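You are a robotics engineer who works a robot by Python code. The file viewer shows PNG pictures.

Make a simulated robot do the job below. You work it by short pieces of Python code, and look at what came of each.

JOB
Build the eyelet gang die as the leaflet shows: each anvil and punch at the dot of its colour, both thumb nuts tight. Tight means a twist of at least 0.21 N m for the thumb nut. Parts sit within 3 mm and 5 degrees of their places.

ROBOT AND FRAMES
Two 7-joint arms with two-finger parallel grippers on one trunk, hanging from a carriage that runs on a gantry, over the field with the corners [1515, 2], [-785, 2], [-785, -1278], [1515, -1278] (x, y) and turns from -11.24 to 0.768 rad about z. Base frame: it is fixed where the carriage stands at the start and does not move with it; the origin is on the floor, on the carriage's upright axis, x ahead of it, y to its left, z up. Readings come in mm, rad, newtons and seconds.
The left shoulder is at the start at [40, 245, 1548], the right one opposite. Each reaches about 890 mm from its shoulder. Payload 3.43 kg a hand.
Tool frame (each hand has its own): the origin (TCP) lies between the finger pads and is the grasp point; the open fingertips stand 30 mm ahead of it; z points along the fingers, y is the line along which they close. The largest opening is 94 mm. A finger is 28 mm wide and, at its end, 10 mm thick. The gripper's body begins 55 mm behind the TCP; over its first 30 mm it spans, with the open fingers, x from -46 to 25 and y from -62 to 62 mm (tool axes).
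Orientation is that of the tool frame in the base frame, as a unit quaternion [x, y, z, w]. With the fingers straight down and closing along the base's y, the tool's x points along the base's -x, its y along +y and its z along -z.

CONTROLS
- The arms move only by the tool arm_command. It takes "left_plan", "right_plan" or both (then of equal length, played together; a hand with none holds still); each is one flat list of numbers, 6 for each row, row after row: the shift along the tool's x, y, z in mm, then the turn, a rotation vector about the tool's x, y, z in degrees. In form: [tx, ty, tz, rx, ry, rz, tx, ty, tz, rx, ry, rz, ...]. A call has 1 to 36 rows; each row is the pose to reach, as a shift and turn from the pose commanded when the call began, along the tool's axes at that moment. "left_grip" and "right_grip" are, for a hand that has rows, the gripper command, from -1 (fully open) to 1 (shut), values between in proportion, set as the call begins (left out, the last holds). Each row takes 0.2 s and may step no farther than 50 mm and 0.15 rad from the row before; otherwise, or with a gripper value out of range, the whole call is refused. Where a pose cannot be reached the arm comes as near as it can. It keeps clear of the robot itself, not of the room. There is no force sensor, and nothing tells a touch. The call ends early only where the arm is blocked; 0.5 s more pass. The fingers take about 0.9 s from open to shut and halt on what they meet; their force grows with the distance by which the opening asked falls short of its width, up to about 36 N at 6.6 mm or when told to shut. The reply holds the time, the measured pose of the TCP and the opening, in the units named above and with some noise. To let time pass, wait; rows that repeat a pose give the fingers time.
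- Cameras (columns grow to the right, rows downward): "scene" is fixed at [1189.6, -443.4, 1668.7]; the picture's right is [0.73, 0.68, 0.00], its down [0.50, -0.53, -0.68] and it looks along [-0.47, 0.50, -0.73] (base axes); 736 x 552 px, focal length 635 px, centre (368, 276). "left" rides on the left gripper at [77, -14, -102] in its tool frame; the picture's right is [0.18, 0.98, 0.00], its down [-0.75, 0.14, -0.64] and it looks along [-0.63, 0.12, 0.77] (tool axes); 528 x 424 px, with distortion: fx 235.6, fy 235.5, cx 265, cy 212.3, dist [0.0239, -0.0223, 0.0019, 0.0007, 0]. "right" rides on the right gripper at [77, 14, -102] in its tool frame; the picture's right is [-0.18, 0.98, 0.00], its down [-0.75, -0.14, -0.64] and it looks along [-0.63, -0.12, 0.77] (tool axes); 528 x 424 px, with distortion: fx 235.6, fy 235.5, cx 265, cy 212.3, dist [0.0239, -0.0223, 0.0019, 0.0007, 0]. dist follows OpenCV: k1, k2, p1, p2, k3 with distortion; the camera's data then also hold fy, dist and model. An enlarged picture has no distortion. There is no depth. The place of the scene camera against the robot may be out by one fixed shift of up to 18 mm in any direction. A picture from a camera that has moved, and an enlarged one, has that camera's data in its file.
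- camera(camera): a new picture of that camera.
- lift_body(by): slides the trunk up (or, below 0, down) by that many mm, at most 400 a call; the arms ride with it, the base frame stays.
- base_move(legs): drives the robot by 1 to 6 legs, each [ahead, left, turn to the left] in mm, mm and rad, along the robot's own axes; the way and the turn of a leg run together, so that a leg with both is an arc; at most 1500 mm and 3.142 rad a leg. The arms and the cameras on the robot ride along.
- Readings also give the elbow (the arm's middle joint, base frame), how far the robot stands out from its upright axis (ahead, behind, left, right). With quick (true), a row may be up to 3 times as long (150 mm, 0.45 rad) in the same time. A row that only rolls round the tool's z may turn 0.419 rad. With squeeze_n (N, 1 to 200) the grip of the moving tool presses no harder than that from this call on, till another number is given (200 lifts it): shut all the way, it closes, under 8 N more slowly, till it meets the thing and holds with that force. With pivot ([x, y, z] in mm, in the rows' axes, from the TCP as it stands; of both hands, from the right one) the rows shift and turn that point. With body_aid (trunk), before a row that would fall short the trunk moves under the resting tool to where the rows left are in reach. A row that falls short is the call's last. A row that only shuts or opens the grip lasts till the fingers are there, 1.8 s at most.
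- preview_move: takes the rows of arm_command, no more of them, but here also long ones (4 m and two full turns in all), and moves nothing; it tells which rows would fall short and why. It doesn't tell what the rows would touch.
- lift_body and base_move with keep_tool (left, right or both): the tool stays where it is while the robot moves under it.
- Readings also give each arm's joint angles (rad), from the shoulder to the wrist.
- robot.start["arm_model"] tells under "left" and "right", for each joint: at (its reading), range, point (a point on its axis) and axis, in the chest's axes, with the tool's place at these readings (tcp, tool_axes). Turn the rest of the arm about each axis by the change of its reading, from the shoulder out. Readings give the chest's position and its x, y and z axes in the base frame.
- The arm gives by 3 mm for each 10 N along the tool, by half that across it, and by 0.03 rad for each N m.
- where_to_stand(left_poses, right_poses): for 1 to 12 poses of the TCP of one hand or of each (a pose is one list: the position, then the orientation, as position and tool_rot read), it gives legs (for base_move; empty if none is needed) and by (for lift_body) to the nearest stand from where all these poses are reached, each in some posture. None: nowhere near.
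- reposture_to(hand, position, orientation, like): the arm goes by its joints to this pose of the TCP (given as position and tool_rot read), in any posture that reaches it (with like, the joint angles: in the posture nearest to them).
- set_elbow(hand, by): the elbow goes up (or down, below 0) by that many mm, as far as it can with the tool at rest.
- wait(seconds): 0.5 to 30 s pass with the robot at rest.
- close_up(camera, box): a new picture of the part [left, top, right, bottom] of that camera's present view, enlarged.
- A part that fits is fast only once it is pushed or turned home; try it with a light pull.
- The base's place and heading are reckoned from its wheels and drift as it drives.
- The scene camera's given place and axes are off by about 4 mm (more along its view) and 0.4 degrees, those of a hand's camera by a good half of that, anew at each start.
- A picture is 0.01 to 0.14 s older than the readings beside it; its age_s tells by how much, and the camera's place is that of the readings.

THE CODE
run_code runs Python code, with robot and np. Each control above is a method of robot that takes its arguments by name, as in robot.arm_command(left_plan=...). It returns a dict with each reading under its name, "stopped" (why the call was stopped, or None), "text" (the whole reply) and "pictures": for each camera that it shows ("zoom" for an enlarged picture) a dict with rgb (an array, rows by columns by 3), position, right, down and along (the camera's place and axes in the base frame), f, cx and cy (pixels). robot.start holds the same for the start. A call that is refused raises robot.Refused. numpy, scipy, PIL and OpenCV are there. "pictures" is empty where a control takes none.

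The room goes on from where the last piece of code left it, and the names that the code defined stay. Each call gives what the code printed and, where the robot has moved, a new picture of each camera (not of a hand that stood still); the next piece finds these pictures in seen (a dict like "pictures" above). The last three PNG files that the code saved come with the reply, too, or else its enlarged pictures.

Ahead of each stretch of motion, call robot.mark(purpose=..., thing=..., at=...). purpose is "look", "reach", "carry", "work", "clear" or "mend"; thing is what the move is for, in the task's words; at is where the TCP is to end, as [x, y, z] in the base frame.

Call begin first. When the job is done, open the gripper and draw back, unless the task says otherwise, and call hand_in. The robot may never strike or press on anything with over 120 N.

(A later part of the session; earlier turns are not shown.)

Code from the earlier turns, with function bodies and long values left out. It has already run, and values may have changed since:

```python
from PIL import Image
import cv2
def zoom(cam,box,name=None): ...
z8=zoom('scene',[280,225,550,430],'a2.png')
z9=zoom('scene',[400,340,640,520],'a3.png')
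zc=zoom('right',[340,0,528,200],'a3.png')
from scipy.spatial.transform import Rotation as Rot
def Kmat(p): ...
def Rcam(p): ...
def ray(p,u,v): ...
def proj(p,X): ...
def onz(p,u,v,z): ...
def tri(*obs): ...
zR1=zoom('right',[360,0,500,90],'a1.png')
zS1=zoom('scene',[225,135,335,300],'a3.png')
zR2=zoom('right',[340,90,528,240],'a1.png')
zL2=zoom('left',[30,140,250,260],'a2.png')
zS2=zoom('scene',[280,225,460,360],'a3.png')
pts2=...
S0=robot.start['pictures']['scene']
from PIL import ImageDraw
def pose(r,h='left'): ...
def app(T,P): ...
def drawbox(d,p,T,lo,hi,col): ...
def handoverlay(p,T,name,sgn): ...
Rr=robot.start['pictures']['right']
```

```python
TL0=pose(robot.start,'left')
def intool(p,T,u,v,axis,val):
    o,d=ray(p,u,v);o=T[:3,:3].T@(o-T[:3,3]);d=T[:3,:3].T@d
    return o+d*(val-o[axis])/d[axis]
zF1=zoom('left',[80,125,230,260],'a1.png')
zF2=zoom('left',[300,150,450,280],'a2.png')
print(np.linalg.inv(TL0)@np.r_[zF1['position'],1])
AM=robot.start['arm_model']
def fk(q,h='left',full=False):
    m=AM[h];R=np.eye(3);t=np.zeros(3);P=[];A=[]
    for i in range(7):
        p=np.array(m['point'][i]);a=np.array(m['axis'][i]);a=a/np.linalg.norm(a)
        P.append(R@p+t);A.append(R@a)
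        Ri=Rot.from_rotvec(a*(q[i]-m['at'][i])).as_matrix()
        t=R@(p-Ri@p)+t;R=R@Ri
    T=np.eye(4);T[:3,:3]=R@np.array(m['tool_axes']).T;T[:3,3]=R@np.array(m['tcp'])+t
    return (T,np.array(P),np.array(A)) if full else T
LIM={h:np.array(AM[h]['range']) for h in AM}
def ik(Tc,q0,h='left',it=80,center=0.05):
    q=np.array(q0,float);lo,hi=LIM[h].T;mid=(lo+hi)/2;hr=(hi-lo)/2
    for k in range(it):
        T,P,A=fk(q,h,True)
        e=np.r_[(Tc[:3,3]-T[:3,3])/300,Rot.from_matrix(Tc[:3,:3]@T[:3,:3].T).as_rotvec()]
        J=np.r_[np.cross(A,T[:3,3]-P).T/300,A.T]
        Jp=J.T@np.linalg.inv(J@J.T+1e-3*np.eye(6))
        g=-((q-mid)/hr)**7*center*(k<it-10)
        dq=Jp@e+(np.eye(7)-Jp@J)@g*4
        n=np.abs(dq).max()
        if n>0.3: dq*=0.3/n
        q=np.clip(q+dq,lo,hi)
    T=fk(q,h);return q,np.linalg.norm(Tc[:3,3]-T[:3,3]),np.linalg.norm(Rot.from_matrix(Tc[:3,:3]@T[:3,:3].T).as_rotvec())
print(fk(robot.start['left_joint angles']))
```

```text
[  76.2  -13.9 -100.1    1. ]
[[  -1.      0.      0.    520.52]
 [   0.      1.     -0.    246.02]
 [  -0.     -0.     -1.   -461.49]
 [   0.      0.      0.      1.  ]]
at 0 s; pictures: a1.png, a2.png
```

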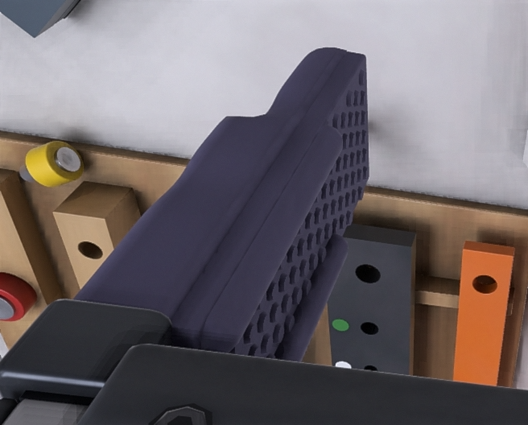

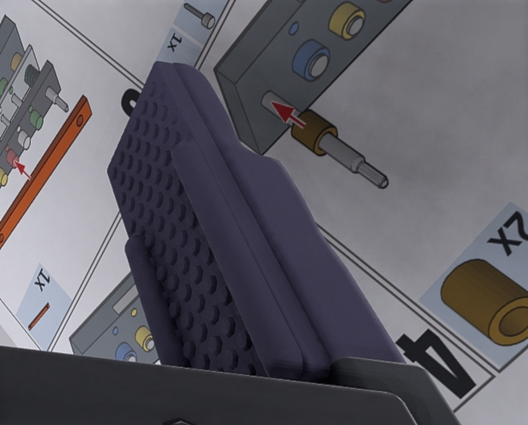

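```python
TLc=TL0.copy();TLc[:3,3]=np.array(zF1['position'])-TL0[:3,:3]@np.array([77,-14,-102])
for nm,p,u,v,ax,val in [('tip+x',zF1,366,54,1,-47),('tip-x',zF1,367,180,1,-47),('flange',zF1,338,128,1,-47),('flange-',zF1,346,240,1,-47),
  ('tipouter',zF1,318,50,0,12),('step_lo',zF1,268,115,0,12),('step_hi',zF1,228,118,0,12),('mid',zF1,178,182,0,12),('top',zF1,75,298,0,12),
  ('tip+x',zF2,157,62,1,47),('tip-x',zF2,108,170,1,47),('flange',zF2,174,146,1,47),('flange-',zF2,128,238,1,47),('step_lo',zF2,243,148,0,12),('step_hi',zF2,278,162,0,12)]:
    print(nm,intool(p,TLc,u,v,ax,val))
def Rdown(cam_az,lean=0):
    """tool x (camera side) toward azimuth cam_az (deg); lean>0: fingers point toward the camera side (camera on top)"""
    a=np.radians(cam_az);x=np.array([np.cos(a),np.sin(a),0]);z=np.array([0,0,-1.]);y=np.cross(z,x)
    return np.c_[x,y,z]@Rot.from_rotvec([0,np.radians(lean),0]).as_matrix()
def mk(p,R):
    T=np.eye(4);T[:3,:3]=R;T[:3,3]=p;return T
def tipT(tip,R,d=24): return mk(np.array(tip,float)-R[:,2]*d,R)
def chestT(x,y,z,h): return mk([x,y,z],Rot.from_rotvec([0,0,h]).as_matrix())
U=np.array([0.745,-0.667,0]);C=np.array([481.9,65,881])
keys={'yanv_pick':tipT([680,0,874],Rdown(-68,45)),'yanv_put':tipT(C+34*U+[0,0,10],Rdown(228,-45)),
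'ranv':tipT([764,-45,888],Rdown(-90)),'wanv':tipT([912,-45,888],Rdown(-90)),
'g_put':tipT(C-68*U+[0,0,8],Rdown(138)),'b_put':tipT(C+68*U+[0,0,8],Rdown(-42)),
'sp2':tipT([1117,-18,875],Rdown(-60,20)),'spput_far':tipT(C-107*U+[0,0,20],Rdown(-42,25)),'spput_near':tipT(C+107*U+[0,0,20],Rdown(-42,25)),
'plate':tipT([814,80,886],Rdown(0)),'orange':tipT([814,208,886],Rdown(0)),'plate_put':tipT(C+[0,0,30],Rdown(-42)),
'springL':tipT([1095,180,867],Rdown(0,45)),'springS':tipT([803,289,880],Rdown(-90)),'springput':tipT(C+107*U+[0,0,50],Rdown(228,-45)),
'ypunch':tipT([945,47,873],Rdown(-84,45)),'ypunch_put':tipT(C+34*U+[0,0,90],Rdown(228,-45)),'nutfar':tipT(C-107*U+[0,0,120],Rdown(-42)),'nut2':tipT([1040,-69,875],Rdown(-90))}
def test(x,y,z,h,verbose=True,hand='left'):
    Ci=np.linalg.inv(chestT(x,y,z,h));bad=[]
    for k,T in keys.items():
        best=None
        for q7 in (0,-2,2):
            q0=np.array([0.5,0.5,0,1.3,0,-1.6,q7])
            q,ep,er=ik(Ci@T,q0,hand,it=40)
            m=np.min(np.minimum(q-LIM[hand][:,0],LIM[hand][:,1]-q))
            sc=ep+er*300-m
            if best is None or sc<best[0]: best=(sc,q,ep,er,m)
        _,q,ep,er,m=best
        if verbose: print(f'{k:11s}',q,round(ep,1),round(er,3),round(m,2),app(chestT(x,y,z,h),fk(q,hand,True)[1][3])[0].round(0))
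        if ep>1 or er>0.01: bad.append(k)
    return bad
print(test(841,-534,1350,0.76))
```

```text
tip+x [ 14.86 -47.    26.14]
tip-x [-11.38 -47.    24.68]
flange [ 10.07 -47.     7.44]
flange- [-14.52 -47.     8.78]
tipouter [ 12.   -56.79  30.27]
step_lo [ 12.   -57.03   4.78]
step_hi [ 12.   -62.08   2.02]
mid [ 12.   -61.74 -16.15]
top [ 12.   -62.46 -40.15]
tip+x [13.25 47.   29.29]
tip-x [-13.48  47.    29.59]
flange [ 7.91 47.    8.96]
flange- [-14.28  47.     8.86]
step_lo [12.   56.69  5.25]
step_hi [12.   62.08  2.6 ]
yanv_pick   [ 0.22  0.18  1.02  1.41  0.06 -2.01  0.14] 85.6 0.45 0.0 [ 703. -204. 1033.]
yanv_put    [-0.78  0.31  1.2   1.64 -1.16 -0.05  0.42] 0.0 0.0 0.31 [ 456. -381. 1119.]
ranv        [-0.22 -0.16  0.59  2.17 -0.03 -1.9   0.23] 0.0 0.0 0.11 [ 691. -389. 1015.]
wanv        [-0.07 -0.06  0.23  2.   -0.13 -1.92  0.71] 0.0 0.0 0.09 [ 715. -334. 1010.]
g_put       [ 0.18  0.41  1.54  1.36 -0.71 -1.84 -2.35] 0.0 0.0 0.17 [ 628. -172. 1056.]
b_put       [ 0.08 -0.01  1.36  1.9  -0.24 -1.92  0.51] 0.0 0.0 0.09 [ 705. -284. 1013.]
sp2         [ 0.48 -0.22  0.35  1.28 -0.14 -1.83  1.27] 0.0 0.0 0.18 [ 874. -252. 1068.]
spput_far   [ 0.2   0.97  1.56  0.39 -0.56 -1.84  0.7 ] 0.0 0.0 0.17 [ 520.  -89. 1189.]
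spput_near  [ 0.17  0.12  1.4   1.73 -0.05 -2.01  0.32] 56.3 0.296 0.0 [ 696. -234. 1023.]
plate       [ 0.09  0.09  0.49  1.77  0.12 -1.89  1.77] 0.0 0.0 0.12 [ 710. -257. 1017.]
orange      [ 0.41  0.27  0.54  1.26  0.04 -1.75  1.75] 0.0 0.0 0.26 [ 739. -145. 1066.]
plate_put   [ 0.13  0.19  1.41  1.72 -0.27 -1.94  0.49] 0.0 0.0 0.06 [ 669. -227. 1027.]
springL     [ 0.87  0.7  -1.03  0.79 -0.74  0.24 -2.49] 0.0 0.0 0.51 [ 726.  -32. 1184.]
springS     [ 0.76  0.58  0.39  0.53 -0.71 -1.41  0.83] 0.0 0.0 0.49 [ 718.  -39. 1171.]
springput   [-0.83  0.13  1.24  1.98 -1.19 -0.12  0.57] 0.0 0.0 0.27 [ 478. -438. 1118.]
ypunch      [ 1.03  0.24  0.21  0.03  1.14 -1.98 -0.61] 0.5 0.001 0.0 [ 856.  -62. 1206.]
ypunch_put  [-0.87  0.34  1.33  1.82 -1.24 -0.02  0.64] 0.0 0.0 0.22 [ 435. -386. 1146.]
nutfar      [ 0.08  0.59  1.29  1.43  0.17 -2.01  0.15] 3.7 0.02 0.0 [ 575. -154. 1086.]
nut2        [ 0.12 -0.06 -0.03  1.73 -0.21 -1.86  1.04] 0.0 0.0 0.15 [ 767. -295. 1018.]
['yanv_pick', 'spput_near', 'nutfar']
at 0 s; pictures: none, as the robot has not moved
```

```python
import time
keys['spput_far']=tipT(C-107*U+[0,0,20],Rdown(138,20));keys['spput_near']=tipT(C+107*U+[0,0,20],Rdown(138,20))
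keys['spput_far']=tipT(C-107*U+[0,0,20],Rdown(228,20));keys['spput_near']=tipT(C+107*U+[0,0,20],Rdown(228,20))
t=time.time()
for sx,sy,z in [(740,-200,1500),(740,-130,1548),(700,-150,1520),(780,-150,1500)]:
    h=0.76;off=Rot.from_rotvec([0,0,h]).apply([40,246,0])
    print(sx,sy,z,(sx-off[0]).round(),(sy-off[1]).round(),test(sx-off[0],sy-off[1],z,h,verbose=(sy==-200 or sy==-130)),time.time()-t)
```

```text
yanv_pick   [-0.02 -0.01  1.09  1.29  0.17 -2.01 -0.08] 10.6 0.056 0.0 [ 730. -178. 1161.]
yanv_put    [-0.64  0.11  1.31  1.16 -1.23 -0.02 -0.24] 0.0 0.0 0.23 [ 555. -283. 1227.]
ranv        [-0.64 -0.11  0.51  1.98 -0.82 -1.27  1.13] 0.0 0.0 0.3 [ 624. -338. 1211.]
wanv        [-0.43  0.06  0.05  1.87 -0.52 -1.43  1.31] 0.0 0.0 0.46 [ 643. -263. 1180.]
g_put       [-0.16  0.24  1.6   1.2  -0.91 -1.37 -2.19] 0.0 0.0 0.56 [ 625. -155. 1183.]
b_put       [-0.05 -0.21  1.65  1.7  -0.7  -1.47  0.7 ] 0.0 0.0 0.19 [ 755. -241. 1163.]
sp2         [ 0.14 -0.24  0.27  1.26 -0.47 -1.48  1.58] 0.0 0.0 0.16 [ 845. -202. 1176.]
spput_far   [-0.11  0.38  1.11  1.05  0.57 -1.5  -1.64] 0.0 0.0 0.5 [ 620. -104. 1196.]
spput_near  [-0.47 -0.03  0.69  1.74  0.8  -1.68 -1.41] 0.0 0.0 0.33 [ 636. -284. 1187.]
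plate       [-0.21  0.82 -0.22  1.66 -1.14 -0.77 -2.42] 0.0 0.0 0.33 [ 558.  -37. 1263.]
orange      [ 0.06  0.05  0.63  1.4   0.01 -1.48  1.74] 0.0 0.0 0.45 [ 751. -143. 1165.]
plate_put   [-0.   -0.03  1.7   1.59 -0.61 -1.56  0.56] 0.0 0.0 0.37 [ 722. -189. 1160.]
springL     [ 0.53  0.68 -1.13  0.96 -0.33  0.2  -2.44] 0.0 0.0 0.56 [ 720.   45. 1265.]
springS     [ 0.25  0.41  0.52  0.92 -0.76 -1.26  0.93] 0.0 0.0 0.71 [ 711.  -23. 1211.]
springput   [-0.76 -0.13  1.24  1.58 -1.18 -0.03 -0.07] 0.0 0.0 0.27 [ 587. -366. 1246.]
ypunch      [ 0.57  0.06  0.4   0.42  1.27 -1.83 -0.75] 0.0 0.0 0.18 [ 867.  -34. 1231.]
ypunch_put  [-0.89  0.08  1.18  1.53 -1.12  0.11  0.11] 0.0 0.0 0.27 [ 518. -333. 1279.]
nutfar      [-0.05  0.27  1.5   1.48  0.36 -1.76 -0.21] 0.0 0.0 0.25 [ 648. -122. 1182.]
nut2        [-0.14  0.09 -0.3   1.62 -0.4  -1.45  1.52] 0.0 0.0 0.49 [ 713. -195. 1161.]
740 -200 1500 880.0 -406.0 ['yanv_pick'] 1.6762828826904297
yanv_pick   [-0.1  -0.11  1.07  1.26  0.32 -1.92 -0.24] 0.0 0.0 0.09 [ 733. -149. 1208.]
yanv_put    [-0.65  0.07  1.28  0.96 -1.22  0.07 -0.46] 0.0 0.0 0.25 [ 561. -226. 1275.]
ranv        [-0.82  0.12  0.1   1.91 -0.34 -1.06  1.13] 0.0 0.0 0.33 [ 545. -252. 1297.]
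wanv        [-0.46  0.27 -0.31  1.79 -0.31 -1.25  1.51] 0.0 0.0 0.67 [ 598. -152. 1240.]
g_put       [ 0.21  0.18  1.86  1.22  0.82 -1.22  2.14] 0.0 0.0 0.58 [ 722.  -24. 1225.]
b_put       [-0.31 -0.27  1.49  1.62 -0.87 -1.19  0.99] 0.0 0.0 0.13 [ 710. -242. 1228.]
sp2         [ 0.04 -0.19  0.08  1.19 -0.51 -1.29  1.76] 0.0 0.0 0.21 [ 816. -144. 1217.]
spput_far   [-0.16  0.22  1.21  1.11  0.51 -1.39 -1.65] 0.0 0.0 0.62 [ 640.  -83. 1226.]
spput_near  [-0.56 -0.1   0.95  1.67 -1.   -1.41  0.12] 0.0 0.0 0.31 [ 624. -250. 1251.]
plate       [-0.21  0.86 -0.53  1.68 -0.83 -0.76 -2.41] 0.0 0.0 0.6 [ 553.   34. 1316.]
orange      [ 0.08  0.9  -0.6   1.34 -0.94 -0.54 -2.5 ] 0.0 0.0 0.5 [ 597.   85. 1326.]
plate_put   [-0.12 -0.13  1.72  1.54 -0.77 -1.37  0.69] 0.0 0.0 0.27 [ 718. -172. 1211.]
springL     [ 0.45  0.62 -1.22  0.98 -0.16  0.15 -2.42] 0.0 0.0 0.58 [ 721.   89. 1288.]
springS     [ 0.07  0.32  0.47  1.06 -0.72 -1.18  0.98] 0.0 0.0 0.72 [ 693.   -9. 1233.]
springput   [-0.76 -0.2   1.22  1.41 -1.17  0.05 -0.3 ] 0.0 0.0 0.2 [ 603. -314. 1297.]
ypunch      [ 0.38 -0.08  0.49  0.65  1.12 -1.73 -0.6 ] 0.0 0.0 0.27 [ 858.  -33. 1244.]
ypunch_put  [-0.8  -0.05  1.28  1.38 -1.23  0.08 -0.17] 0.0 0.0 0.24 [ 558. -284. 1305.]
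nutfar      [-0.04  0.12  1.61  1.53  0.41 -1.66 -0.38] 0.0 0.0 0.35 [ 680.  -89. 1216.]
nut2        [-0.12  0.17 -0.58  1.51 -0.28 -1.31  1.68] 0.0 0.0 0.57 [ 704. -111. 1210.]
740 -130 1548 880.0 -336.0 [] 3.405003786087036
700 -150 1520 840.0 -356.0 [] 4.948269844055176
780 -150 1500 920.0 -356.0 ['yanv_pick'] 6.37945556640625
at 0 s; pictures: none, as the robot has not moved
```

```python
from scipy.ndimage import map_coordinates, gaussian_filter
from scipy.optimize import least_squares
def mosaic(cam,box,scale,base=None):
    """pinhole mosaic of close-ups; box in undistorted pixel coords of the plain view"""
    W,H=(736,552) if cam=='scene' else (528,424)
    f0,cx0,cy0=(634.8,368.,276.) if cam=='scene' else (235.6,265.,212.3)
    tw,th=W/scale,H/scale
    nx=int(np.ceil((box[2]-box[0])/(tw*0.88)));ny=int(np.ceil((box[3]-box[1])/(th*0.88)))
    out=np.zeros((int((box[3]-box[1])*scale),int((box[2]-box[0])*scale),3),np.uint8)
    P=None
    for j in range(ny):
        for i in range(nx):
            cx=box[0]+(i+.5)*(box[2]-box[0])/nx;cy=box[1]+(j+.5)*(box[3]-box[1])/ny
            cx=min(max(cx,tw/2),W-tw/2);cy=min(max(cy,th/2),H-th/2)
            p=zoom(cam,[int(round(v)) for v in (cx-tw/2,cy-th/2,cx+tw/2,cy+th/2)])
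            if P is None:
                P={k:p[k] for k in ('position','right','down','along')};P['f']=f0*scale;P['cx']=(cx0-box[0])*scale;P['cy']=(cy0-box[1])*scale
            Hm=Kmat(P)@Rcam(P).T@Rcam(p)@np.linalg.inv(Kmat(p))
            w=cv2.warpPerspective(p['rgb'],Hm,(out.shape[1],out.shape[0]),flags=cv2.INTER_CUBIC)
            m=cv2.warpPerspective(np.pad(np.ones((H-6,W-6),np.uint8),3),Hm,(out.shape[1],out.shape[0]),flags=cv2.INTER_NEAREST)>0
            out[m]=w[m]
    P['rgb']=out;return P
t=time.time()
SM=mosaic('scene',[230,130,640,520],6)
print(time.time()-t,SM['rgb'].shape)
for z in (zF1,zF2,zR1): print({k:v for k,v in z.items() if k!='rgb'})
def crop(p,X,half=200,name=None,up=1):
    u,v=proj(p,X) if len(X)==3 else X
    hx,hy=(half,half) if np.isscalar(half) else half
    u0,v0=int(u-hx),int(v-hy)
    M=np.array([[up,0,-u0*up],[0,up,-v0*up]],float)
    q=dict(p);q['rgb']=cv2.warpAffine(p['rgb'],M,(int(2*hx*up),int(2*hy*up)),flags=cv2.INTER_CUBIC)
    q['f']=p['f']*up;q['cx']=(p['cx']-u0)*up;q['cy']=(p['cy']-v0)*up
    if 'fy' in q: q['fy']=p['fy']*up
    if name: Image.fromarray(q['rgb']).save(name)
    return q
Image.fromarray(cv2.resize(SM['rgb'],None,fx=0.45,fy=0.45,interpolation=cv2.INTER_AREA)).save('a1.png')
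cs1=crop(SM,[500,50,920],(330,480),'a2.png')
```

```text
24.58069896697998 (2340, 2460, 3)
{'position': array([ 443.7,  230.9, 1187.1]), 'right': array([-0.18,  0.98, -0.  ]), 'down': array([0.75, 0.14, 0.64]), 'along': array([ 0.63,  0.12, -0.77]), 'f': 741.3, 'cx': 609.2, 'cy': 275.0, 'age_s': 0.129}
{'position': array([ 443.7,  230.9, 1187.1]), 'right': array([-0.18,  0.98, -0.  ]), 'down': array([0.75, 0.14, 0.64]), 'along': array([ 0.63,  0.12, -0.77]), 'f': 771.8, 'cx': -94.3, 'cy': 204.1, 'age_s': 0.129}
{'position': array([ 513.9, -174.6, 1237. ]), 'right': array([ 0.18,  0.98, -0.  ]), 'down': array([ 0.75, -0.14,  0.64]), 'along': array([ 0.63, -0.12, -0.77]), 'f': 826.7, 'cx': -331.5, 'cy': 816.9, 'age_s': 0.118}
at 0 s; pictures: a1.png, a2.png
```

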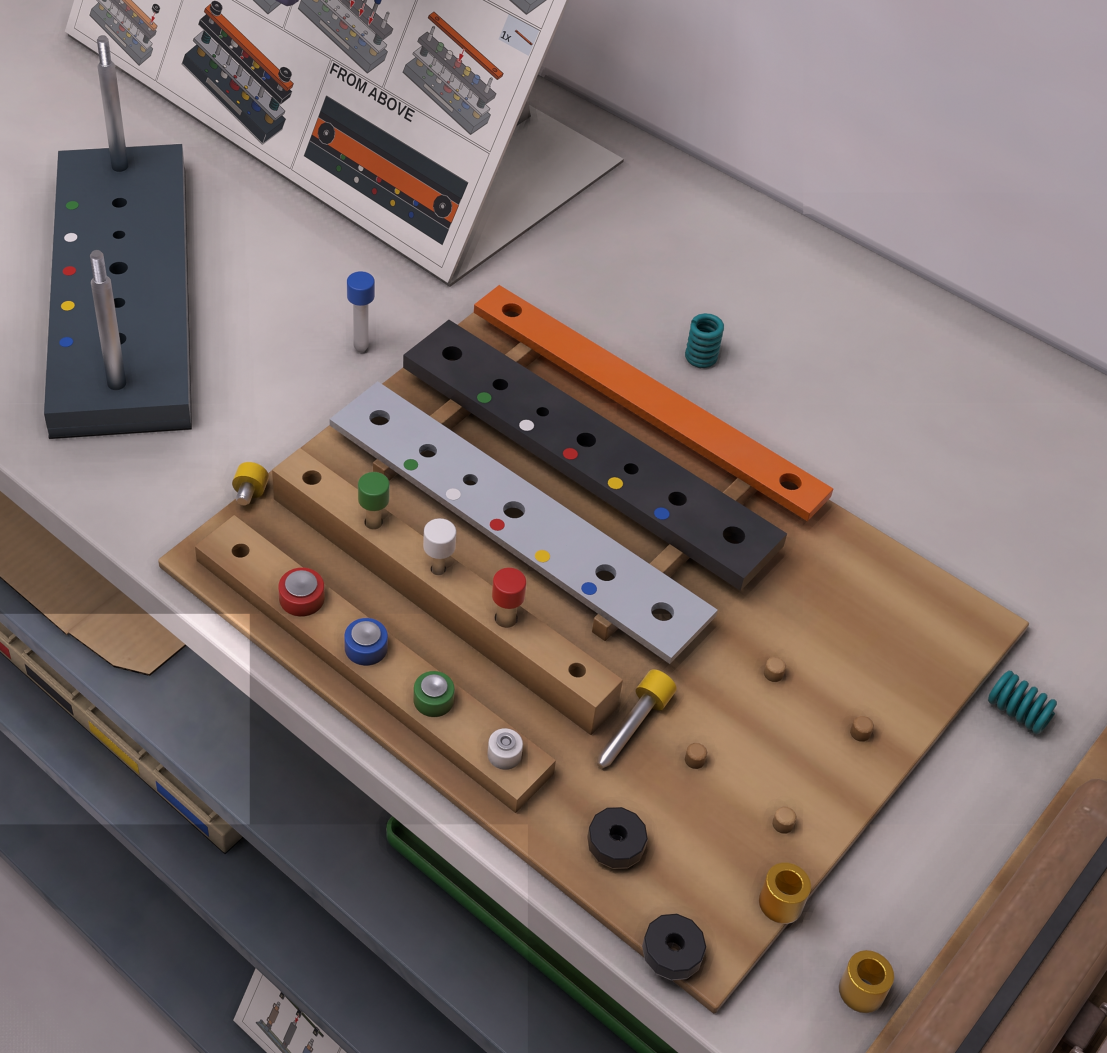

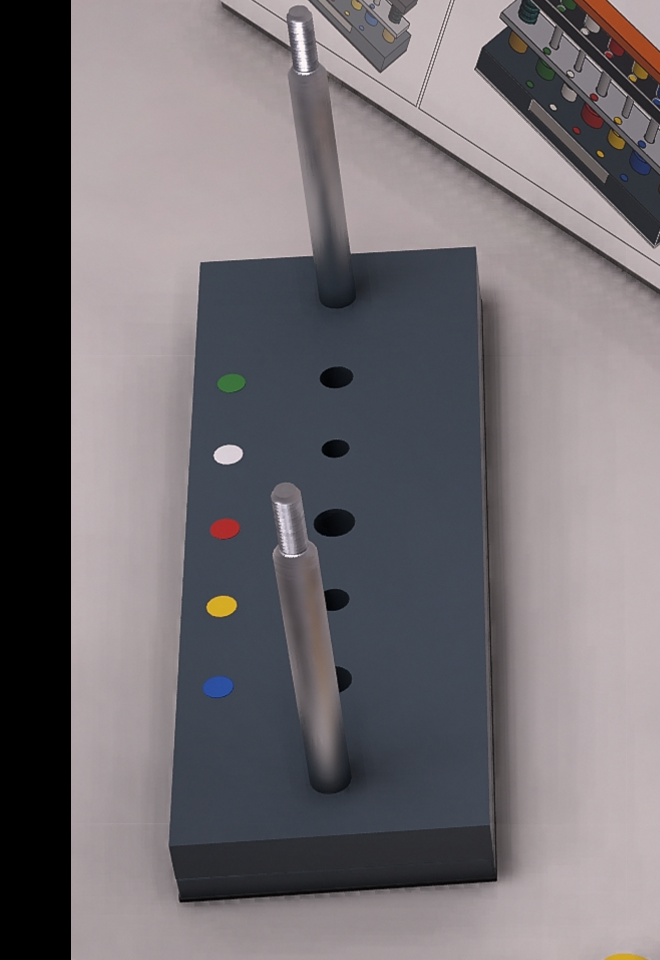

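```python
def basis(n):
    n=np.array(n,float);n/=np.linalg.norm(n);a=np.array([1,0,0.]) if abs(n[0])<0.9 else np.array([0,1,0.])
    e1=a-n*(a@n);e1/=np.linalg.norm(e1);return e1,np.cross(n,e1),n
def edges(p,uv,nr,w,sig=0.8,pol=0):
    s=np.arange(-w,w+0.01,0.5)
    g=uv[:,None,:]+s[None,:,None]*nr[:,None,:]
    x0,y0=np.maximum(np.floor(g.reshape(-1,2).min(0)).astype(int)-6,0);x1,y1=np.ceil(g.reshape(-1,2).max(0)).astype(int)+6
    sub=p['rgb'][y0:y1,x0:x1].astype(float)
    if sub.size==0: return uv,np.zeros(len(uv))
    sub=gaussian_filter(sub,(sig,sig,0))
    v=np.stack([map_coordinates(sub[...,c],[g[...,1]-y0,g[...,0]-x0],order=1,mode='nearest') for c in range(3)],-1)
    dv=np.gradient(v,axis=1)
    m=np.linalg.norm(dv,axis=2) if pol==0 else np.maximum(pol*dv.sum(2),0)
    m=m*np.exp(-0.5*(s/(1.2*w))**2)
    k=np.clip(m.argmax(1),1,len(s)-2);i=np.arange(len(uv))
    a,b,c=m[i,k-1],m[i,k],m[i,k+1];den=a-2*b+c
    off=np.where(np.abs(den)>1e-9,0.5*(a-c)/np.where(np.abs(den)>1e-9,den,1),0).clip(-1,1)
    return uv+(s[k]+0.5*off)[:,None]*nr,b
def circ(c,r,n=(0,0,1),ang=None):
    e1,e2,n=basis(n);a=np.linspace(0,2*np.pi,72,endpoint=False) if ang is None else ang
    return np.array(c,float)+r*(np.outer(np.cos(a),e1)+np.outer(np.sin(a),e2))
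def fitc(p,c,r,n=(0,0,1),fixr=False,w=(1.6,0.8,0.4),arc=None,pol=0,draw=None):
    """fit a circle lying in the plane through c; arc=(mid,half) degrees measured from the direction to the camera"""
    c=np.array(c,float);e1,e2,n=basis(n);o=np.array(p['position']);Rc=Rcam(p)
    a0=np.arctan2((o-c)@e2,(o-c)@e1)
    ang=a0+(np.linspace(-np.pi,np.pi,72,endpoint=False) if arc is None else np.radians(np.linspace(arc[0]-arc[1],arc[0]+arc[1],60)))
    for wm in w:
        sc=p['f']/((c-o)@Rc[:,2])
        uv=proj(p,circ(c,r,n,ang));tg=proj(p,circ(c,r,n,ang+0.01))-uv;tg/=np.linalg.norm(tg,axis=1)[:,None]
        nr=np.c_[tg[:,1],-tg[:,0]];nr*=np.sign(((uv-proj(p,c))*nr).sum(1))[:,None]
        e,st=edges(p,uv,nr,max(wm*sc,2.0),pol=pol)
        D=np.array([ray(p,*x)[1] for x in e]);X=o+D*(((c-o)@n)/(D@n))[:,None]
        xy=np.c_[(X-c)@e1,(X-c)@e2];wt=np.sqrt(np.clip(st/np.median(st+1e-9),0,1))
        f=lambda t:wt*(np.hypot(xy[:,0]-t[0],xy[:,1]-t[1])-(r if fixr else t[2]))
        s=least_squares(f,[0,0,r],loss='cauchy',f_scale=max(wm/5,0.08))
        c=c+s.x[0]*e1+s.x[1]*e2;r=r if fixr else s.x[2]
    if draw is not None:
        for x in e: draw.point(tuple(x),fill='red')
        draw.line([tuple(x) for x in proj(p,circ(c,r,n,ang))],fill='lime')
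    return c,float(r),float(np.median(np.abs(s.fun)))
k=1/0.45
F={'g_dot':(72,205,881,4.5),'w_dot':(71,237,881,4.5),'r_dot':(69,270.5,881,4.5),'y_dot':(67.5,305.5,881,4.5),'b_dot':(66,342,881,4.5),
'g_h':(119.5,203,881,5.3),'w_h':(119,235,881,4.4),'r_h':(118.5,268,881,6.3),
's1':(379.5,417.5,889,6.5),'sg':(428,451,889,5.5),'sw':(470,479.5,889,4.6),'sr':(514,510,889,6.5),'sb':(605.5,572.5,889,6),'s2':(662,611,889,6.5),
'sgd':(411,464.5,889,4.5),'sbd':(589,588.5,889,4.5),
'k1':(452,353,893,6.5),'kg':(500,384,893,5),'kw':(542.5,411.5,893,4),'kr':(586,440,893,6),'ky':(631,468.5,893,4.5),'kb':(677.5,498.5,893,5.5),'k2':(733,535,893,6.5),
'o1':(511.5,310.5,889,6.5),'o2':(790,481.5,889,6.5),'pr1':(311.5,477.5,894,5.5),'pr2':(577,670,894,5),'ar1':(240.5,550.5,880,5.3)}
SF={}
for nm,(u,v,zz,r) in F.items():
    SF[nm]=fitc(SM,onz(SM,u*k,v*k,zz),r,w=(1.2,0.7,0.4));print(nm,SF[nm][0],round(2*SF[nm][1],2),round(SF[nm][2],2))
```

```text
g_dot [406.24  84.77 881.  ] 8.7 0.02
w_dot [431.75  62.11 881.  ] 9.04 0.02
r_dot [457.13  39.49 881.  ] 8.93 0.02
y_dot [482.58  16.84 881.  ] 8.99 0.02
b_dot [507.92  -5.79 881.  ] 8.69 0.02
g_h [428.54 109.26 881.  ] 10.48 0.02
w_h [453.96  86.63 881.  ] 8.47 0.02
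r_h [479.36  64.   881.  ] 12.49 0.01
s1 [706.66  79.08 889.  ] 12.63 0.01
sg [746.45  79.21 889.  ] 10.86 0.02
sw [780.28  79.28 889.  ] 8.86 0.02
sr [814.1   79.38 889.  ] 12.86 0.01
sb [881.73  79.58 889.  ] 11.84 0.01
s2 [921.51  79.67 889.  ] 12.65 0.02
sgd [746.47  63.84 889.  ] 8.89 0.03
sbd [881.77  64.23 889.  ] 8.87 0.03
k1 [705.21 148.18 893.  ] 12.66 0.01
kg [745.11 148.26 893.  ] 9.68 0.01
kw [779.03 148.39 893.  ] 7.7 0.01
kr [812.93 148.47 893.  ] 11.66 0.01
ky [846.84 148.55 893.  ] 8.69 0.02
kb [880.73 148.64 893.  ] 10.7 0.02
k2 [920.59 148.75 893.  ] 12.68 0.02
o1 [705.08 207.75 889.  ] 12.97 0.03
o2 [920.35 208.35 889.  ] 13.0 0.03
pr1 [713.21  13.08 894.  ] 11.24 0.03
pr2 [912.78  13.67 894.  ] 9.36 0.02
ar1 [713.31 -46.68 880.  ] 10.27 0.01
at 0 s; pictures: none, as the robot has not moved
```

```python
def sheet(items,name,cols=3):
    ims=[q['rgb'] for q in items];h,w=ims[0].shape[:2]
    rows=-(-len(ims)//cols);o=np.zeros((h*rows,w*cols,3),np.uint8)
    for i,m in enumerate(ims): o[i//cols*h:(i//cols+1)*h,i%cols*w:(i%cols+1)*w]=m
    Image.fromarray(o).save(name)
its=[crop(SM,(u*k,v*k),100,up=2) for u,v in [(301,592),(366,640),(434,693),(505,748),(618,838),(675,946)]]
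sheet(its,'a1.png')
its2=[crop(SM,(u*k,v*k),100,up=2) for u,v in [(785,893),(866,980),(704,340),(361,312),(100,280),(509,600)]]
sheet(its2,'a2.png')
```

```text
at 0 s; pictures: a1.png, a2.png
```

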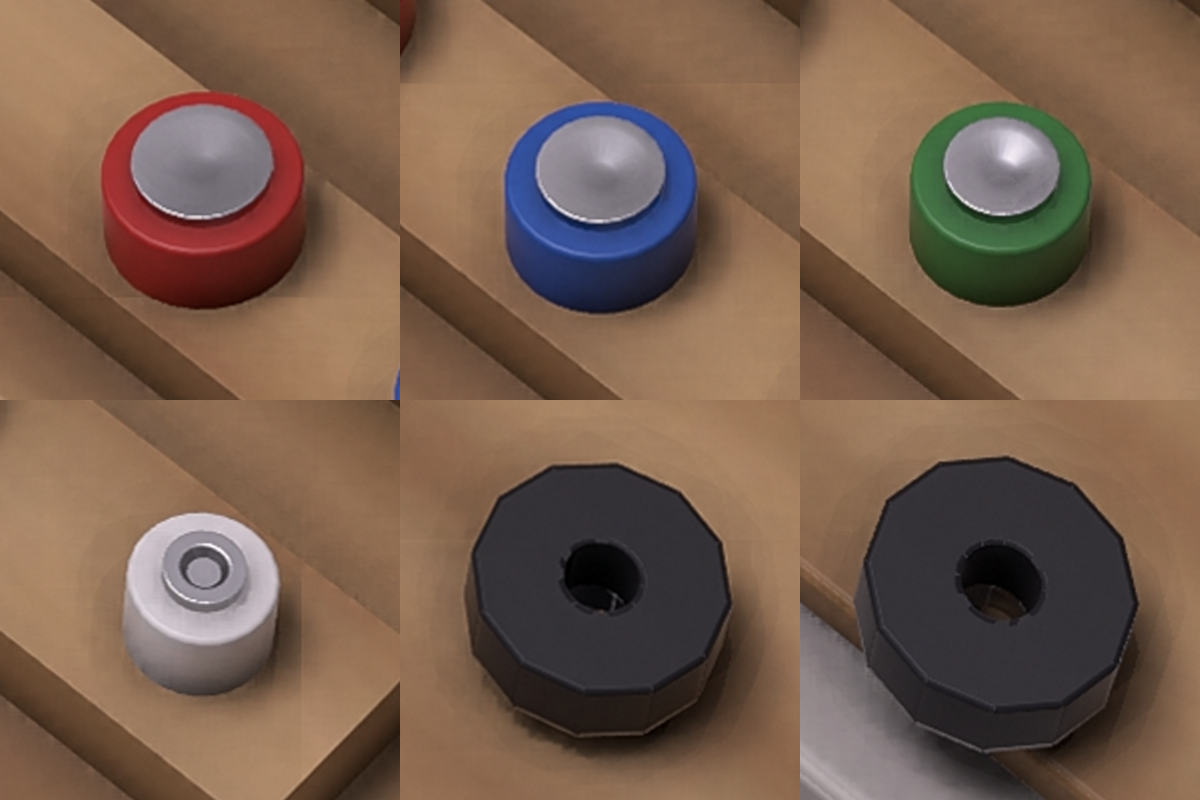

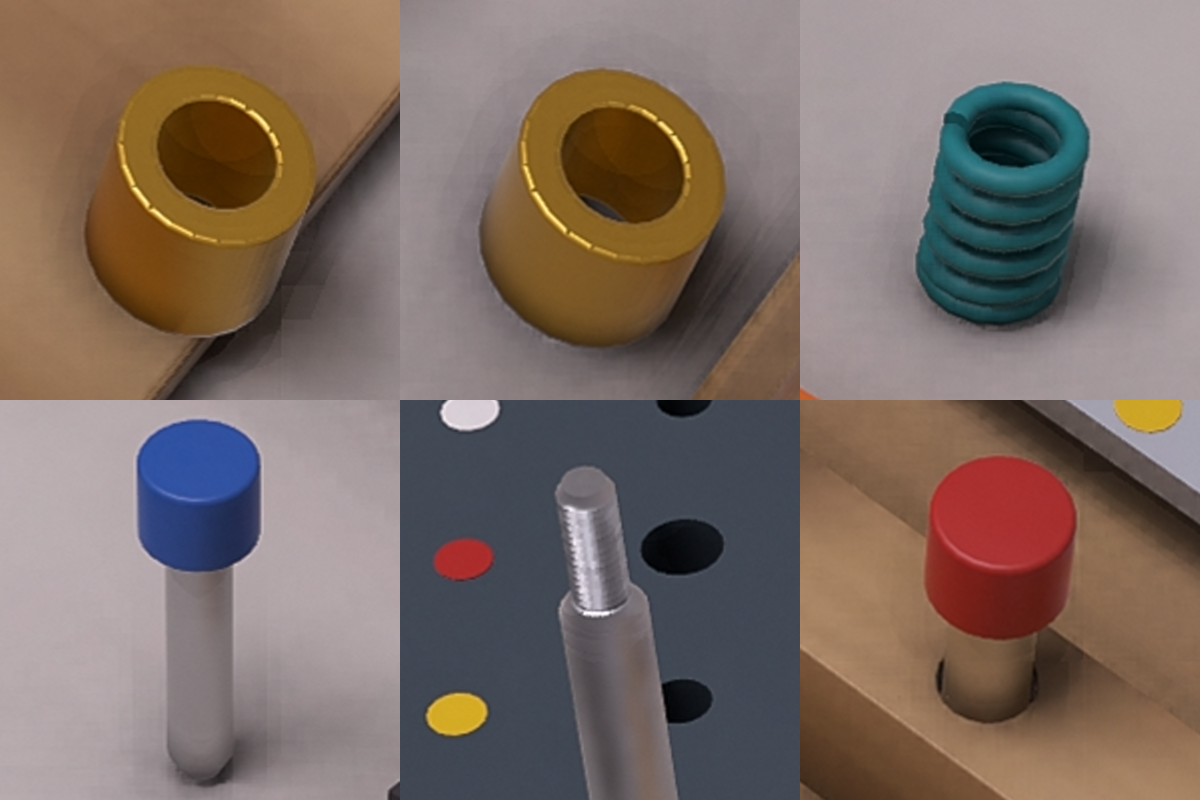

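```python
def pj(p,X):
    c=(np.atleast_2d(X)-np.asarray(p['position']))@(p['R'] if 'R' in p else Rcam(p))
    return np.c_[p['f']*c[:,0]/c[:,2]+p['cx'],p['f']*c[:,1]/c[:,2]+p['cy']]
def arc(p,c,r,n=(0,0,1),mid=0,half=180,N=40):
    e1,e2,n=basis(n);o=np.array(p['position'])-c;a0=np.arctan2(o@e2,o@e1)
    return pj(p,circ(c,r,n,a0+np.radians(np.linspace(mid-half,mid+half,N))))
def side(p,c0,c1,r,s,N=20):
    c0=np.array(c0,float);c1=np.array(c1,float);e1,e2,n=basis(c1-c0);o=np.array(p['position'])-c0
    a=np.arctan2(o@e2,o@e1)+s*np.arccos(min(1,r/np.hypot(o@e1,o@e2)));off=r*(np.cos(a)*e1+np.sin(a)*e2)
    return pj(p,np.linspace(c0+off,c1+off,N))
def seg(p,a,b,N=20): return pj(p,np.linspace(np.array(a,float),np.array(b,float),N))
def mfit(model,x0,ws=(8,4,2.5),prior=None,fs=0.6):
    x=np.array(x0,float);x0=x.copy()
    for w in ws:
        E=[]
        for p,uv in model(x):
            tg=np.gradient(uv,axis=0);tg/=np.linalg.norm(tg,axis=1)[:,None]+1e-12;nr=np.c_[tg[:,1],-tg[:,0]]
            H,W=p['rgb'].shape[:2];ok=(uv[:,0]>3)&(uv[:,0]<W-4)&(uv[:,1]>3)&(uv[:,1]<H-4)
            e=uv.copy();st=np.zeros(len(uv))
            if ok.any(): e[ok],st[ok]=edges(p,uv[ok],nr[ok],w)
            E.append((e,nr,np.sqrt(np.clip(st/2.0,0,1))*ok))
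        def f(t):
            r=[wt*((uv-e)*nr).sum(1) for (p,uv),(e,nr,wt) in zip(model(t),E)]
            if prior is not None: r.append((t-x0)/np.array(prior,float))
            return np.concatenate(r)
        s=least_squares(f,x,loss='cauchy',f_scale=max(fs,w/4),x_scale='jac');x=s.x
    nz=np.abs(s.fun)[np.abs(s.fun)>0]
    return x,float(np.median(nz))
def over(p,curves,name=None,up=1,box=None):
    im=Image.fromarray(p['rgb'])
    o=np.zeros(2)
    if box=='auto':
        a=np.concatenate([uv for q,uv in curves if q['rgb'] is p['rgb']]);lo=a.min(0)-25;hi=a.max(0)+25;box=[int(lo[0]),int(lo[1]),int(hi[0]),int(hi[1])]
    if box is not None: im=im.crop(box);o=np.array(box[:2])
    im=im.resize((int(im.width*up),int(im.height*up)),Image.BICUBIC);d=ImageDraw.Draw(im)
    for q,uv in curves:
        if q['rgb'] is p['rgb']:
            for x in (uv-o+0.5)*up-0.5: d.point(tuple(x),fill='lime');d.point((x[0]+1,x[1]),fill='magenta')
    if name: im.save(name)
    return im
def paste(ims,name,cols=4):
    w=max(i.width for i in ims);h=max(i.height for i in ims);o=Image.new('RGB',(w*min(cols,len(ims)),h*(-(-len(ims)//cols))))
    for i,m in enumerate(ims): o.paste(m,(i%cols*w,i//cols*h))
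    o.save(name)
def cylcurves(p,c0,c1,r,ch=0.3,bottom=True):
    c0=np.array(c0,float);c1=np.array(c1,float);n=(c1-c0)/np.linalg.norm(c1-c0)
    L=[arc(p,c1-ch*n*0.5,r-ch*0.5,n,180,70),side(p,c0+n,c1-n,r,1),side(p,c0+n,c1-n,r,-1)]
    if bottom: L.append(arc(p,c0,r,n,0,70))
    return [(p,x) for x in L]
ims=[];CY={}
for nm,(q,u,v,z0,h,r) in {'ranv':(its[0],204,178,877,12,12),'banv':(its[1],202,180,877,12,11),'ganv':(its[2],201,176,877,12,10),'wanv':(its[3],202,178,877,12,8.5),
  'nut1':(its[4],202,178,864,12,14),'nut2':(its[5],200,184,864,12,14),'sp1':(its2[0],217,156,862,22,10),'sp2':(its2[1],224,166,856,22,10),'bp':(its2[3],199,60,908,14,9),'rp':(its2[5],203,114,912,14,9)}.items():
    c=onz(q,u,v,z0+h)
    m=lambda t:cylcurves(SM,[t[0],t[1],z0],[t[0],t[1],z0+t[3]],t[2])
    x,e=mfit(m,[c[0],c[1],r,h],ws=(10,6,3));CY[nm]=x;print(nm,x,round(e,2));ims.append(over(SM,m(x),up=2,box='auto'))
for nm,b in {'near':(560,-8),'far':(398,136)}.items():
    def m(t):
        c=lambda z:np.array([t[0],t[1],z])
        return [(SM,x) for x in (arc(SM,c(881),t[2],mid=0,half=70),side(SM,c(885),c(965),t[2],1),side(SM,c(885),c(965),t[2],-1),arc(SM,c(t[3]),t[4]-0.8,mid=180,half=60),side(SM,c(t[3]-15),c(t[3]-2),t[4],1),side(SM,c(t[3]-15),c(t[3]-2),t[4],-1))]
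    x,e=mfit(m,[b[0],b[1],6,991,4],ws=(10,6,3));print(nm,x,e);CY[nm]=x
    over(SM,m(x),'a2.png' if nm=='near' else 'a3.png',up=2,box='auto')
paste(ims,'a1.png',5)
```

```text
ranv [761.67 -45.12  12.81   9.12] 0.39
banv [811.73 -44.8   11.93   8.5 ] 0.25
ganv [861.79 -44.7   10.92   8.  ] 0.17
wanv [911.88 -44.54   8.96  11.83] 0.1
nut1 [982.86 -38.27  14.84  10.03] 0.5
nut2 [1039.49  -66.53   14.58   11.14] 0.55
sp1 [1063.93   -7.49   10.93   22.23] 0.21
sp2 [1117.88  -16.19   10.9    22.25] 0.22
bp [637.54 135.51   8.85  13.6 ] 0.05
rp [861.67  15.35   8.84  13.85] 0.08
near [560.02  -7.77   5.97 991.59   3.89] 0.13685769464634573
far [398.61 135.99   5.93 991.68   3.88] 0.08355399935266641
at 0 s; pictures: a2.png, a3.png, a1.png
```

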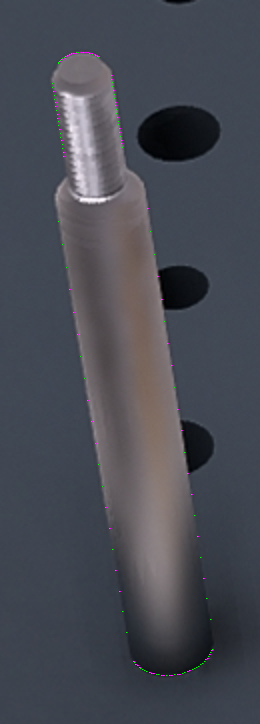

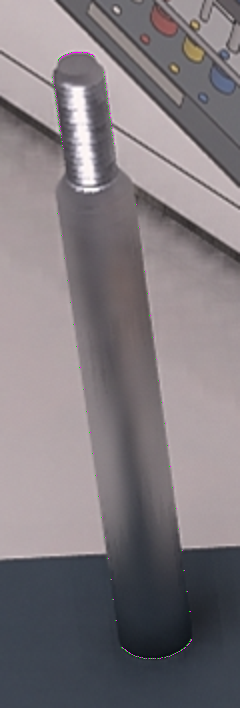

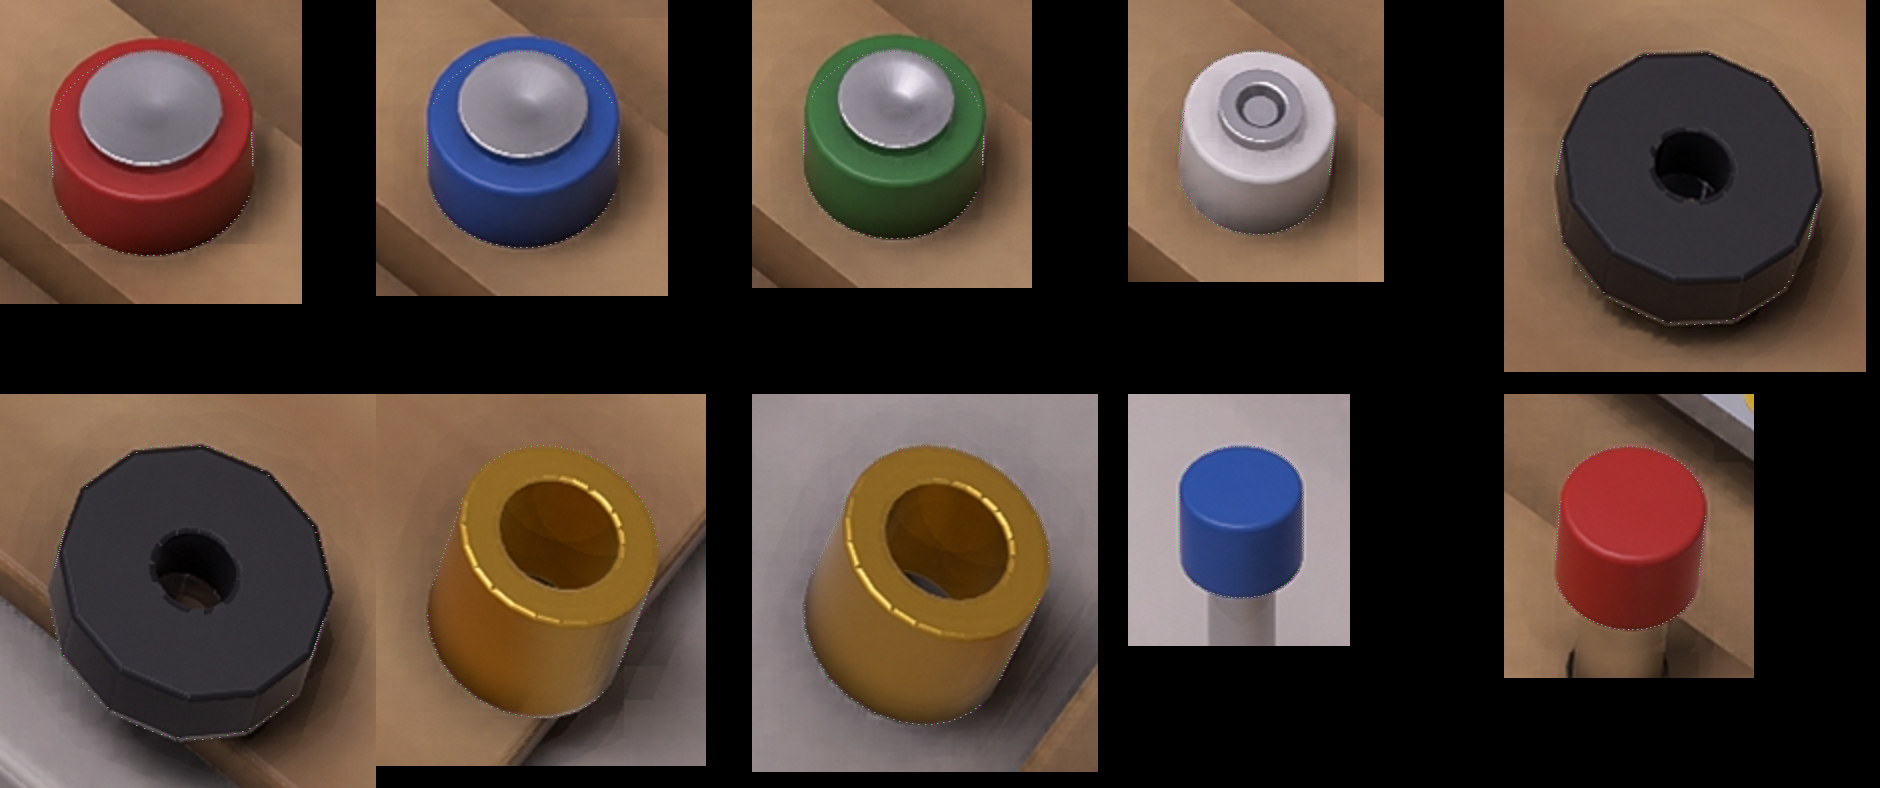

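```python
keys['g_put']=tipT(C-68*U+[0,0,8],Rdown(-42,-12))
keys['sp2']=tipT([1118,-16,870],Rdown(-90,20))
keys['spput_far']=tipT(C-108*U+[0,0,12],Rdown(228,20));keys['spput_near']=tipT(C+108*U+[0,0,12],Rdown(228,20))
keys['nutnear']=tipT(C+108*U+[0,0,110],Rdown(-42));keys['plate_hi']=tipT(C+[0,0,130],Rdown(-42))
def segdist(a,b,c,d):
    s=np.linspace(0,1,25)[:,None];A=a+s*(b-a);B=c+np.linspace(0,1,80)[:,None]*(d-c)
    return np.linalg.norm(A[:,None]-B[None],axis=2).min()
cam=np.array(S0['position'])
def test2(sx,sy,z,h):
    off=Rot.from_rotvec([0,0,h]).apply([40,246,0]);Tc=chestT(sx-off[0],sy-off[1],z,h);Ci=np.linalg.inv(Tc);ms={};occ=[]
    for k_,T in keys.items():
        best=None
        for q7 in (0,-2,2):
            q,ep,er=ik(Ci@T,np.array([0.,0.5,0.5,1.5,0,-1.4,q7]),'left',it=35)
            m=np.min(np.minimum(q-LIM['left'][:,0],LIM['left'][:,1]-q))-ep/20-er*5
            if best is None or m>best[0]: best=(m,q)
        ms[k_]=best[0]
        if k_ in('yanv_put','plate_put','ypunch_put'):
            P=app(Tc,fk(best[1],'left',True)[1]);occ.append(min(segdist(P[1],P[3],cam,C+[0,0,40]),segdist(P[3],P[4],cam,C+[0,0,40])))
    Pr=app(Tc,fk(robot.start['right_joint angles'],'right',True)[1]);Pl=app(Tc,[[40,246,0]])[0]
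    o2=min(segdist(Pr[1],Pl,cam,C),segdist(Pr[1],Pr[3],cam,C),segdist(Pr[3],Pr[5],cam,C))
    w=sorted(ms,key=ms.get)[:4]
    print((sx,sy,z,h),Tc[:2,3].round(),[(k_,round(float(ms[k_]),2)) for k_ in w],'clear',np.round(occ),round(o2))
for a in [(620,-130,1520,0.76),(620,-130,1480,0.76),(660,-150,1500,0.76),(660,-100,1530,0.76),(620,-180,1480,0.76),(620,-130,1500,0.5),(580,-100,1500,0.5),(700,-150,1520,0.76)]: test2(*a)
print('leaflet top right',onz(S0,462,76,1100),onz(S0,462,76,1130),onz(S0,462,76,1160))
print('other leaflet', onz(Rr,500,345,857),onz(Rr,515,320,857))
```

```text
(620, -130, 1520, 0.76) [ 760. -336.] [('nutnear', -0.08), ('springput', 0.02), ('yanv_pick', 0.03), ('plate_put', 0.1)] clear [246. 141. 280.] 128
(620, -130, 1480, 0.76) [ 760. -336.] [('yanv_pick', -1.11), ('springput', -0.21), ('b_put', 0.0), ('plate_put', 0.03)] clear [247.  75. 280.] 147
(660, -150, 1500, 0.76) [ 800. -356.] [('yanv_pick', -0.59), ('springput', 0.04), ('b_put', 0.07), ('nutnear', 0.07)] clear [237.  80. 266.] 144
(660, -100, 1530, 0.76) [ 800. -306.] [('nutnear', -3.03), ('springput', 0.0), ('yanv_pick', 0.06), ('plate_hi', 0.07)] clear [240. 117. 259.] 94
(620, -180, 1480, 0.76) [ 760. -386.] [('yanv_pick', -1.26), ('b_put', 0.03), ('springput', 0.04), ('plate_hi', 0.11)] clear [248. 102. 282.] 189
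(620, -130, 1500, 0.5) [ 703. -365.] [('yanv_pick', -0.32), ('nutnear', -0.13), ('yanv_put', 0.01), ('plate_put', 0.05)] clear [245. 103. 279.] 228
(580, -100, 1500, 0.5) [ 663. -335.] [('plate_put', -2.21), ('ypunch_put', -1.29), ('nutnear', -0.15), ('yanv_pick', 0.0)] clear [246. 142.  83.] 208
(700, -150, 1520, 0.76) [ 840. -356.] [('nutnear', 0.0), ('yanv_pick', 0.01), ('springput', 0.12), ('b_put', 0.14)] clear [222.  80. 239.] 120
leaflet top right [ 618.61  406.89 1100.  ] [ 648.74  362.04 1130.  ] [ 678.86  317.18 1160.  ]
other leaflet [1675.97  560.4   857.  ] [1454.35  518.07  857.  ]
at 0 s; pictures: none, as the robot has not moved
```

```python
keys['yanv_pick']=tipT([680,0,872],Rdown(-68,41));keys['yanv_put']=tipT(C+34*U+[0,0,10],Rdown(228,-49))
keys['springput']=tipT(C+108*U+[0,0,60],Rdown(250,-45))
for a in [(700,-200,1548,0.76),(700,-200,1520,0.76),(740,-200,1530,0.76),(720,-240,1520,0.76),(660,-220,1520,0.76),(760,-160,1548,0.76)]: test2(*a)
```

```text
(700, -200, 1548, 0.76) [ 840. -406.] [('nutnear', 0.03), ('springput', 0.06), ('yanv_pick', 0.14), ('ypunch_put', 0.27)] clear [243. 142. 257.] 159
(700, -200, 1520, 0.76) [ 840. -406.] [('springput', 0.01), ('yanv_pick', 0.05), ('nutnear', 0.08), ('plate_hi', 0.22)] clear [233. 108. 245.] 154
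(740, -200, 1530, 0.76) [ 880. -406.] [('springput', 0.04), ('yanv_pick', 0.08), ('nutnear', 0.1), ('yanv_put', 0.23)] clear [215. 103. 225.] 127
(720, -240, 1520, 0.76) [ 860. -446.] [('yanv_pick', 0.06), ('springput', 0.07), ('nutnear', 0.14), ('plate_hi', 0.22)] clear [228. 120. 237.] 166
(660, -220, 1520, 0.76) [ 800. -426.] [('yanv_pick', 0.07), ('springput', 0.09), ('nutnear', 0.14), ('plate_hi', 0.22)] clear [252. 134. 274.] 195
(760, -160, 1548, 0.76) [ 900. -366.] [('springput', 0.04), ('nutnear', 0.1), ('yanv_pick', 0.14), ('yanv_put', 0.21)] clear [211.  97. 220.] 89
at 0 s; pictures: none, as the robot has not moved
```

```python
ps=[list(keys[k_][:3,3])+list(Rot.from_matrix(keys[k_][:3,:3]).as_quat()) for k_ in ('wanv','g_put','b_put','sp2','plate','plate_put','springS','nutfar','nutnear','nut2')]
try: print(robot.where_to_stand(left_poses=[[float(v) for v in p] for p in ps])['text'])
except Exception as e: print(e)
th=0.753;d=np.array([840-1.4,-420+1.6]);v=Rot.from_rotvec([0,0,-th/2-0.003]).apply([*d,0])[:2]*(th/2)/np.sin(th/2);print(v)
robot.mark(purpose='reach',thing='white anvil',at=[1052,115,1087])
r=robot.base_move(legs=[[float(v[0]),float(v[1]),th]]);print(r['text'])
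```

```text
legs: [[675.0, -75.0, 0.0]]
by: -100.0
[ 638.92 -716.09]
time: 5.1
left_position: [1059.2, 121.8, 1087.1]
left_tool_rot: [-0.374, 0.928, 0.0, 0.0]
left_width: 94.0
left_joint angles: [0.271, 0.005, -0.01, 1.515, 0.031, -1.785, -0.023]
left_elbow: [798.1, -125.7, 1228.5]
right_position: [1411.0, -142.7, 1134.3]
right_tool_rot: [-0.373, 0.928, 0.0, 0.0]
right_width: 93.9
right_joint angles: [0.515, -0.058, -0.072, 1.29, -0.061, -1.808, 0.15]
right_elbow: [1180.6, -417.3, 1270.1]
trunk travel left (down, up): [-781.0, 0.0]
robot x, y, heading: [857.1, -414.5, 0.768]
stands out: [636.0, 94.0, 309.0, 307.0]
chest position: [853.8, -415.9, 1549.5]
chest axes: [[0.7203, 0.6936, -0.0002], [-0.6936, 0.7203, 0.0], [0.0001, 0.0001, 1.0]]
cut short: leg 1
at 5 s; pictures: scene, right, left
```

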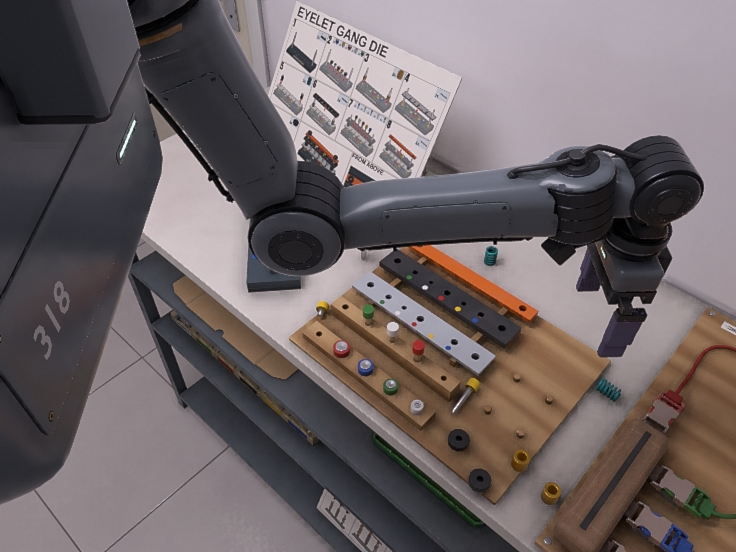

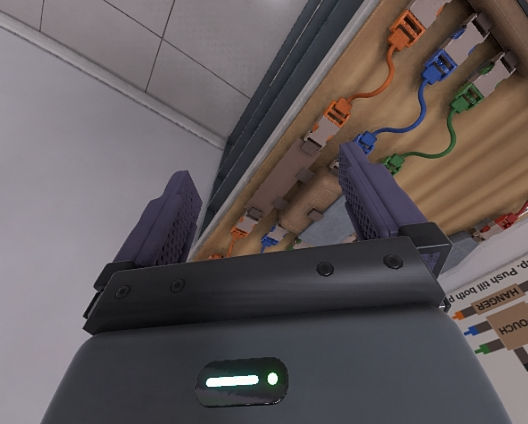

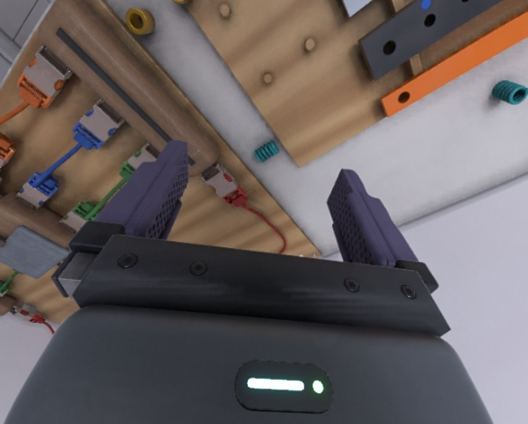

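```python
R1=r
z=zoom('scene',[285,0,385,75],'a1.png')
z=zoom('scene',[295,45,400,125],'a2.png')
L1=mosaic('left',[110,0,528,200],3)
Image.fromarray(L1['rgb']).save('a3.png')
print({k_:v for k_,v in L1.items() if k_!='rgb'}); print(seen['scene']['position'],seen['scene']['along'].tolist(),S0['along'].tolist())
```

```text
{'position': array([1012.4,   58. , 1187.3]), 'right': array([-0.81,  0.58,  0.  ]), 'down': array([0.44, 0.62, 0.64]), 'along': array([ 0.37,  0.52, -0.77]), 'f': 706.8, 'cx': 465.0, 'cy': 636.9000000000001}
[1189.6 -443.4 1668.7] [-0.4672, 0.4995, -0.7295] [-0.4672, 0.4995, -0.7295]
at 5 s; pictures: a1.png, a2.png, a3.png
```

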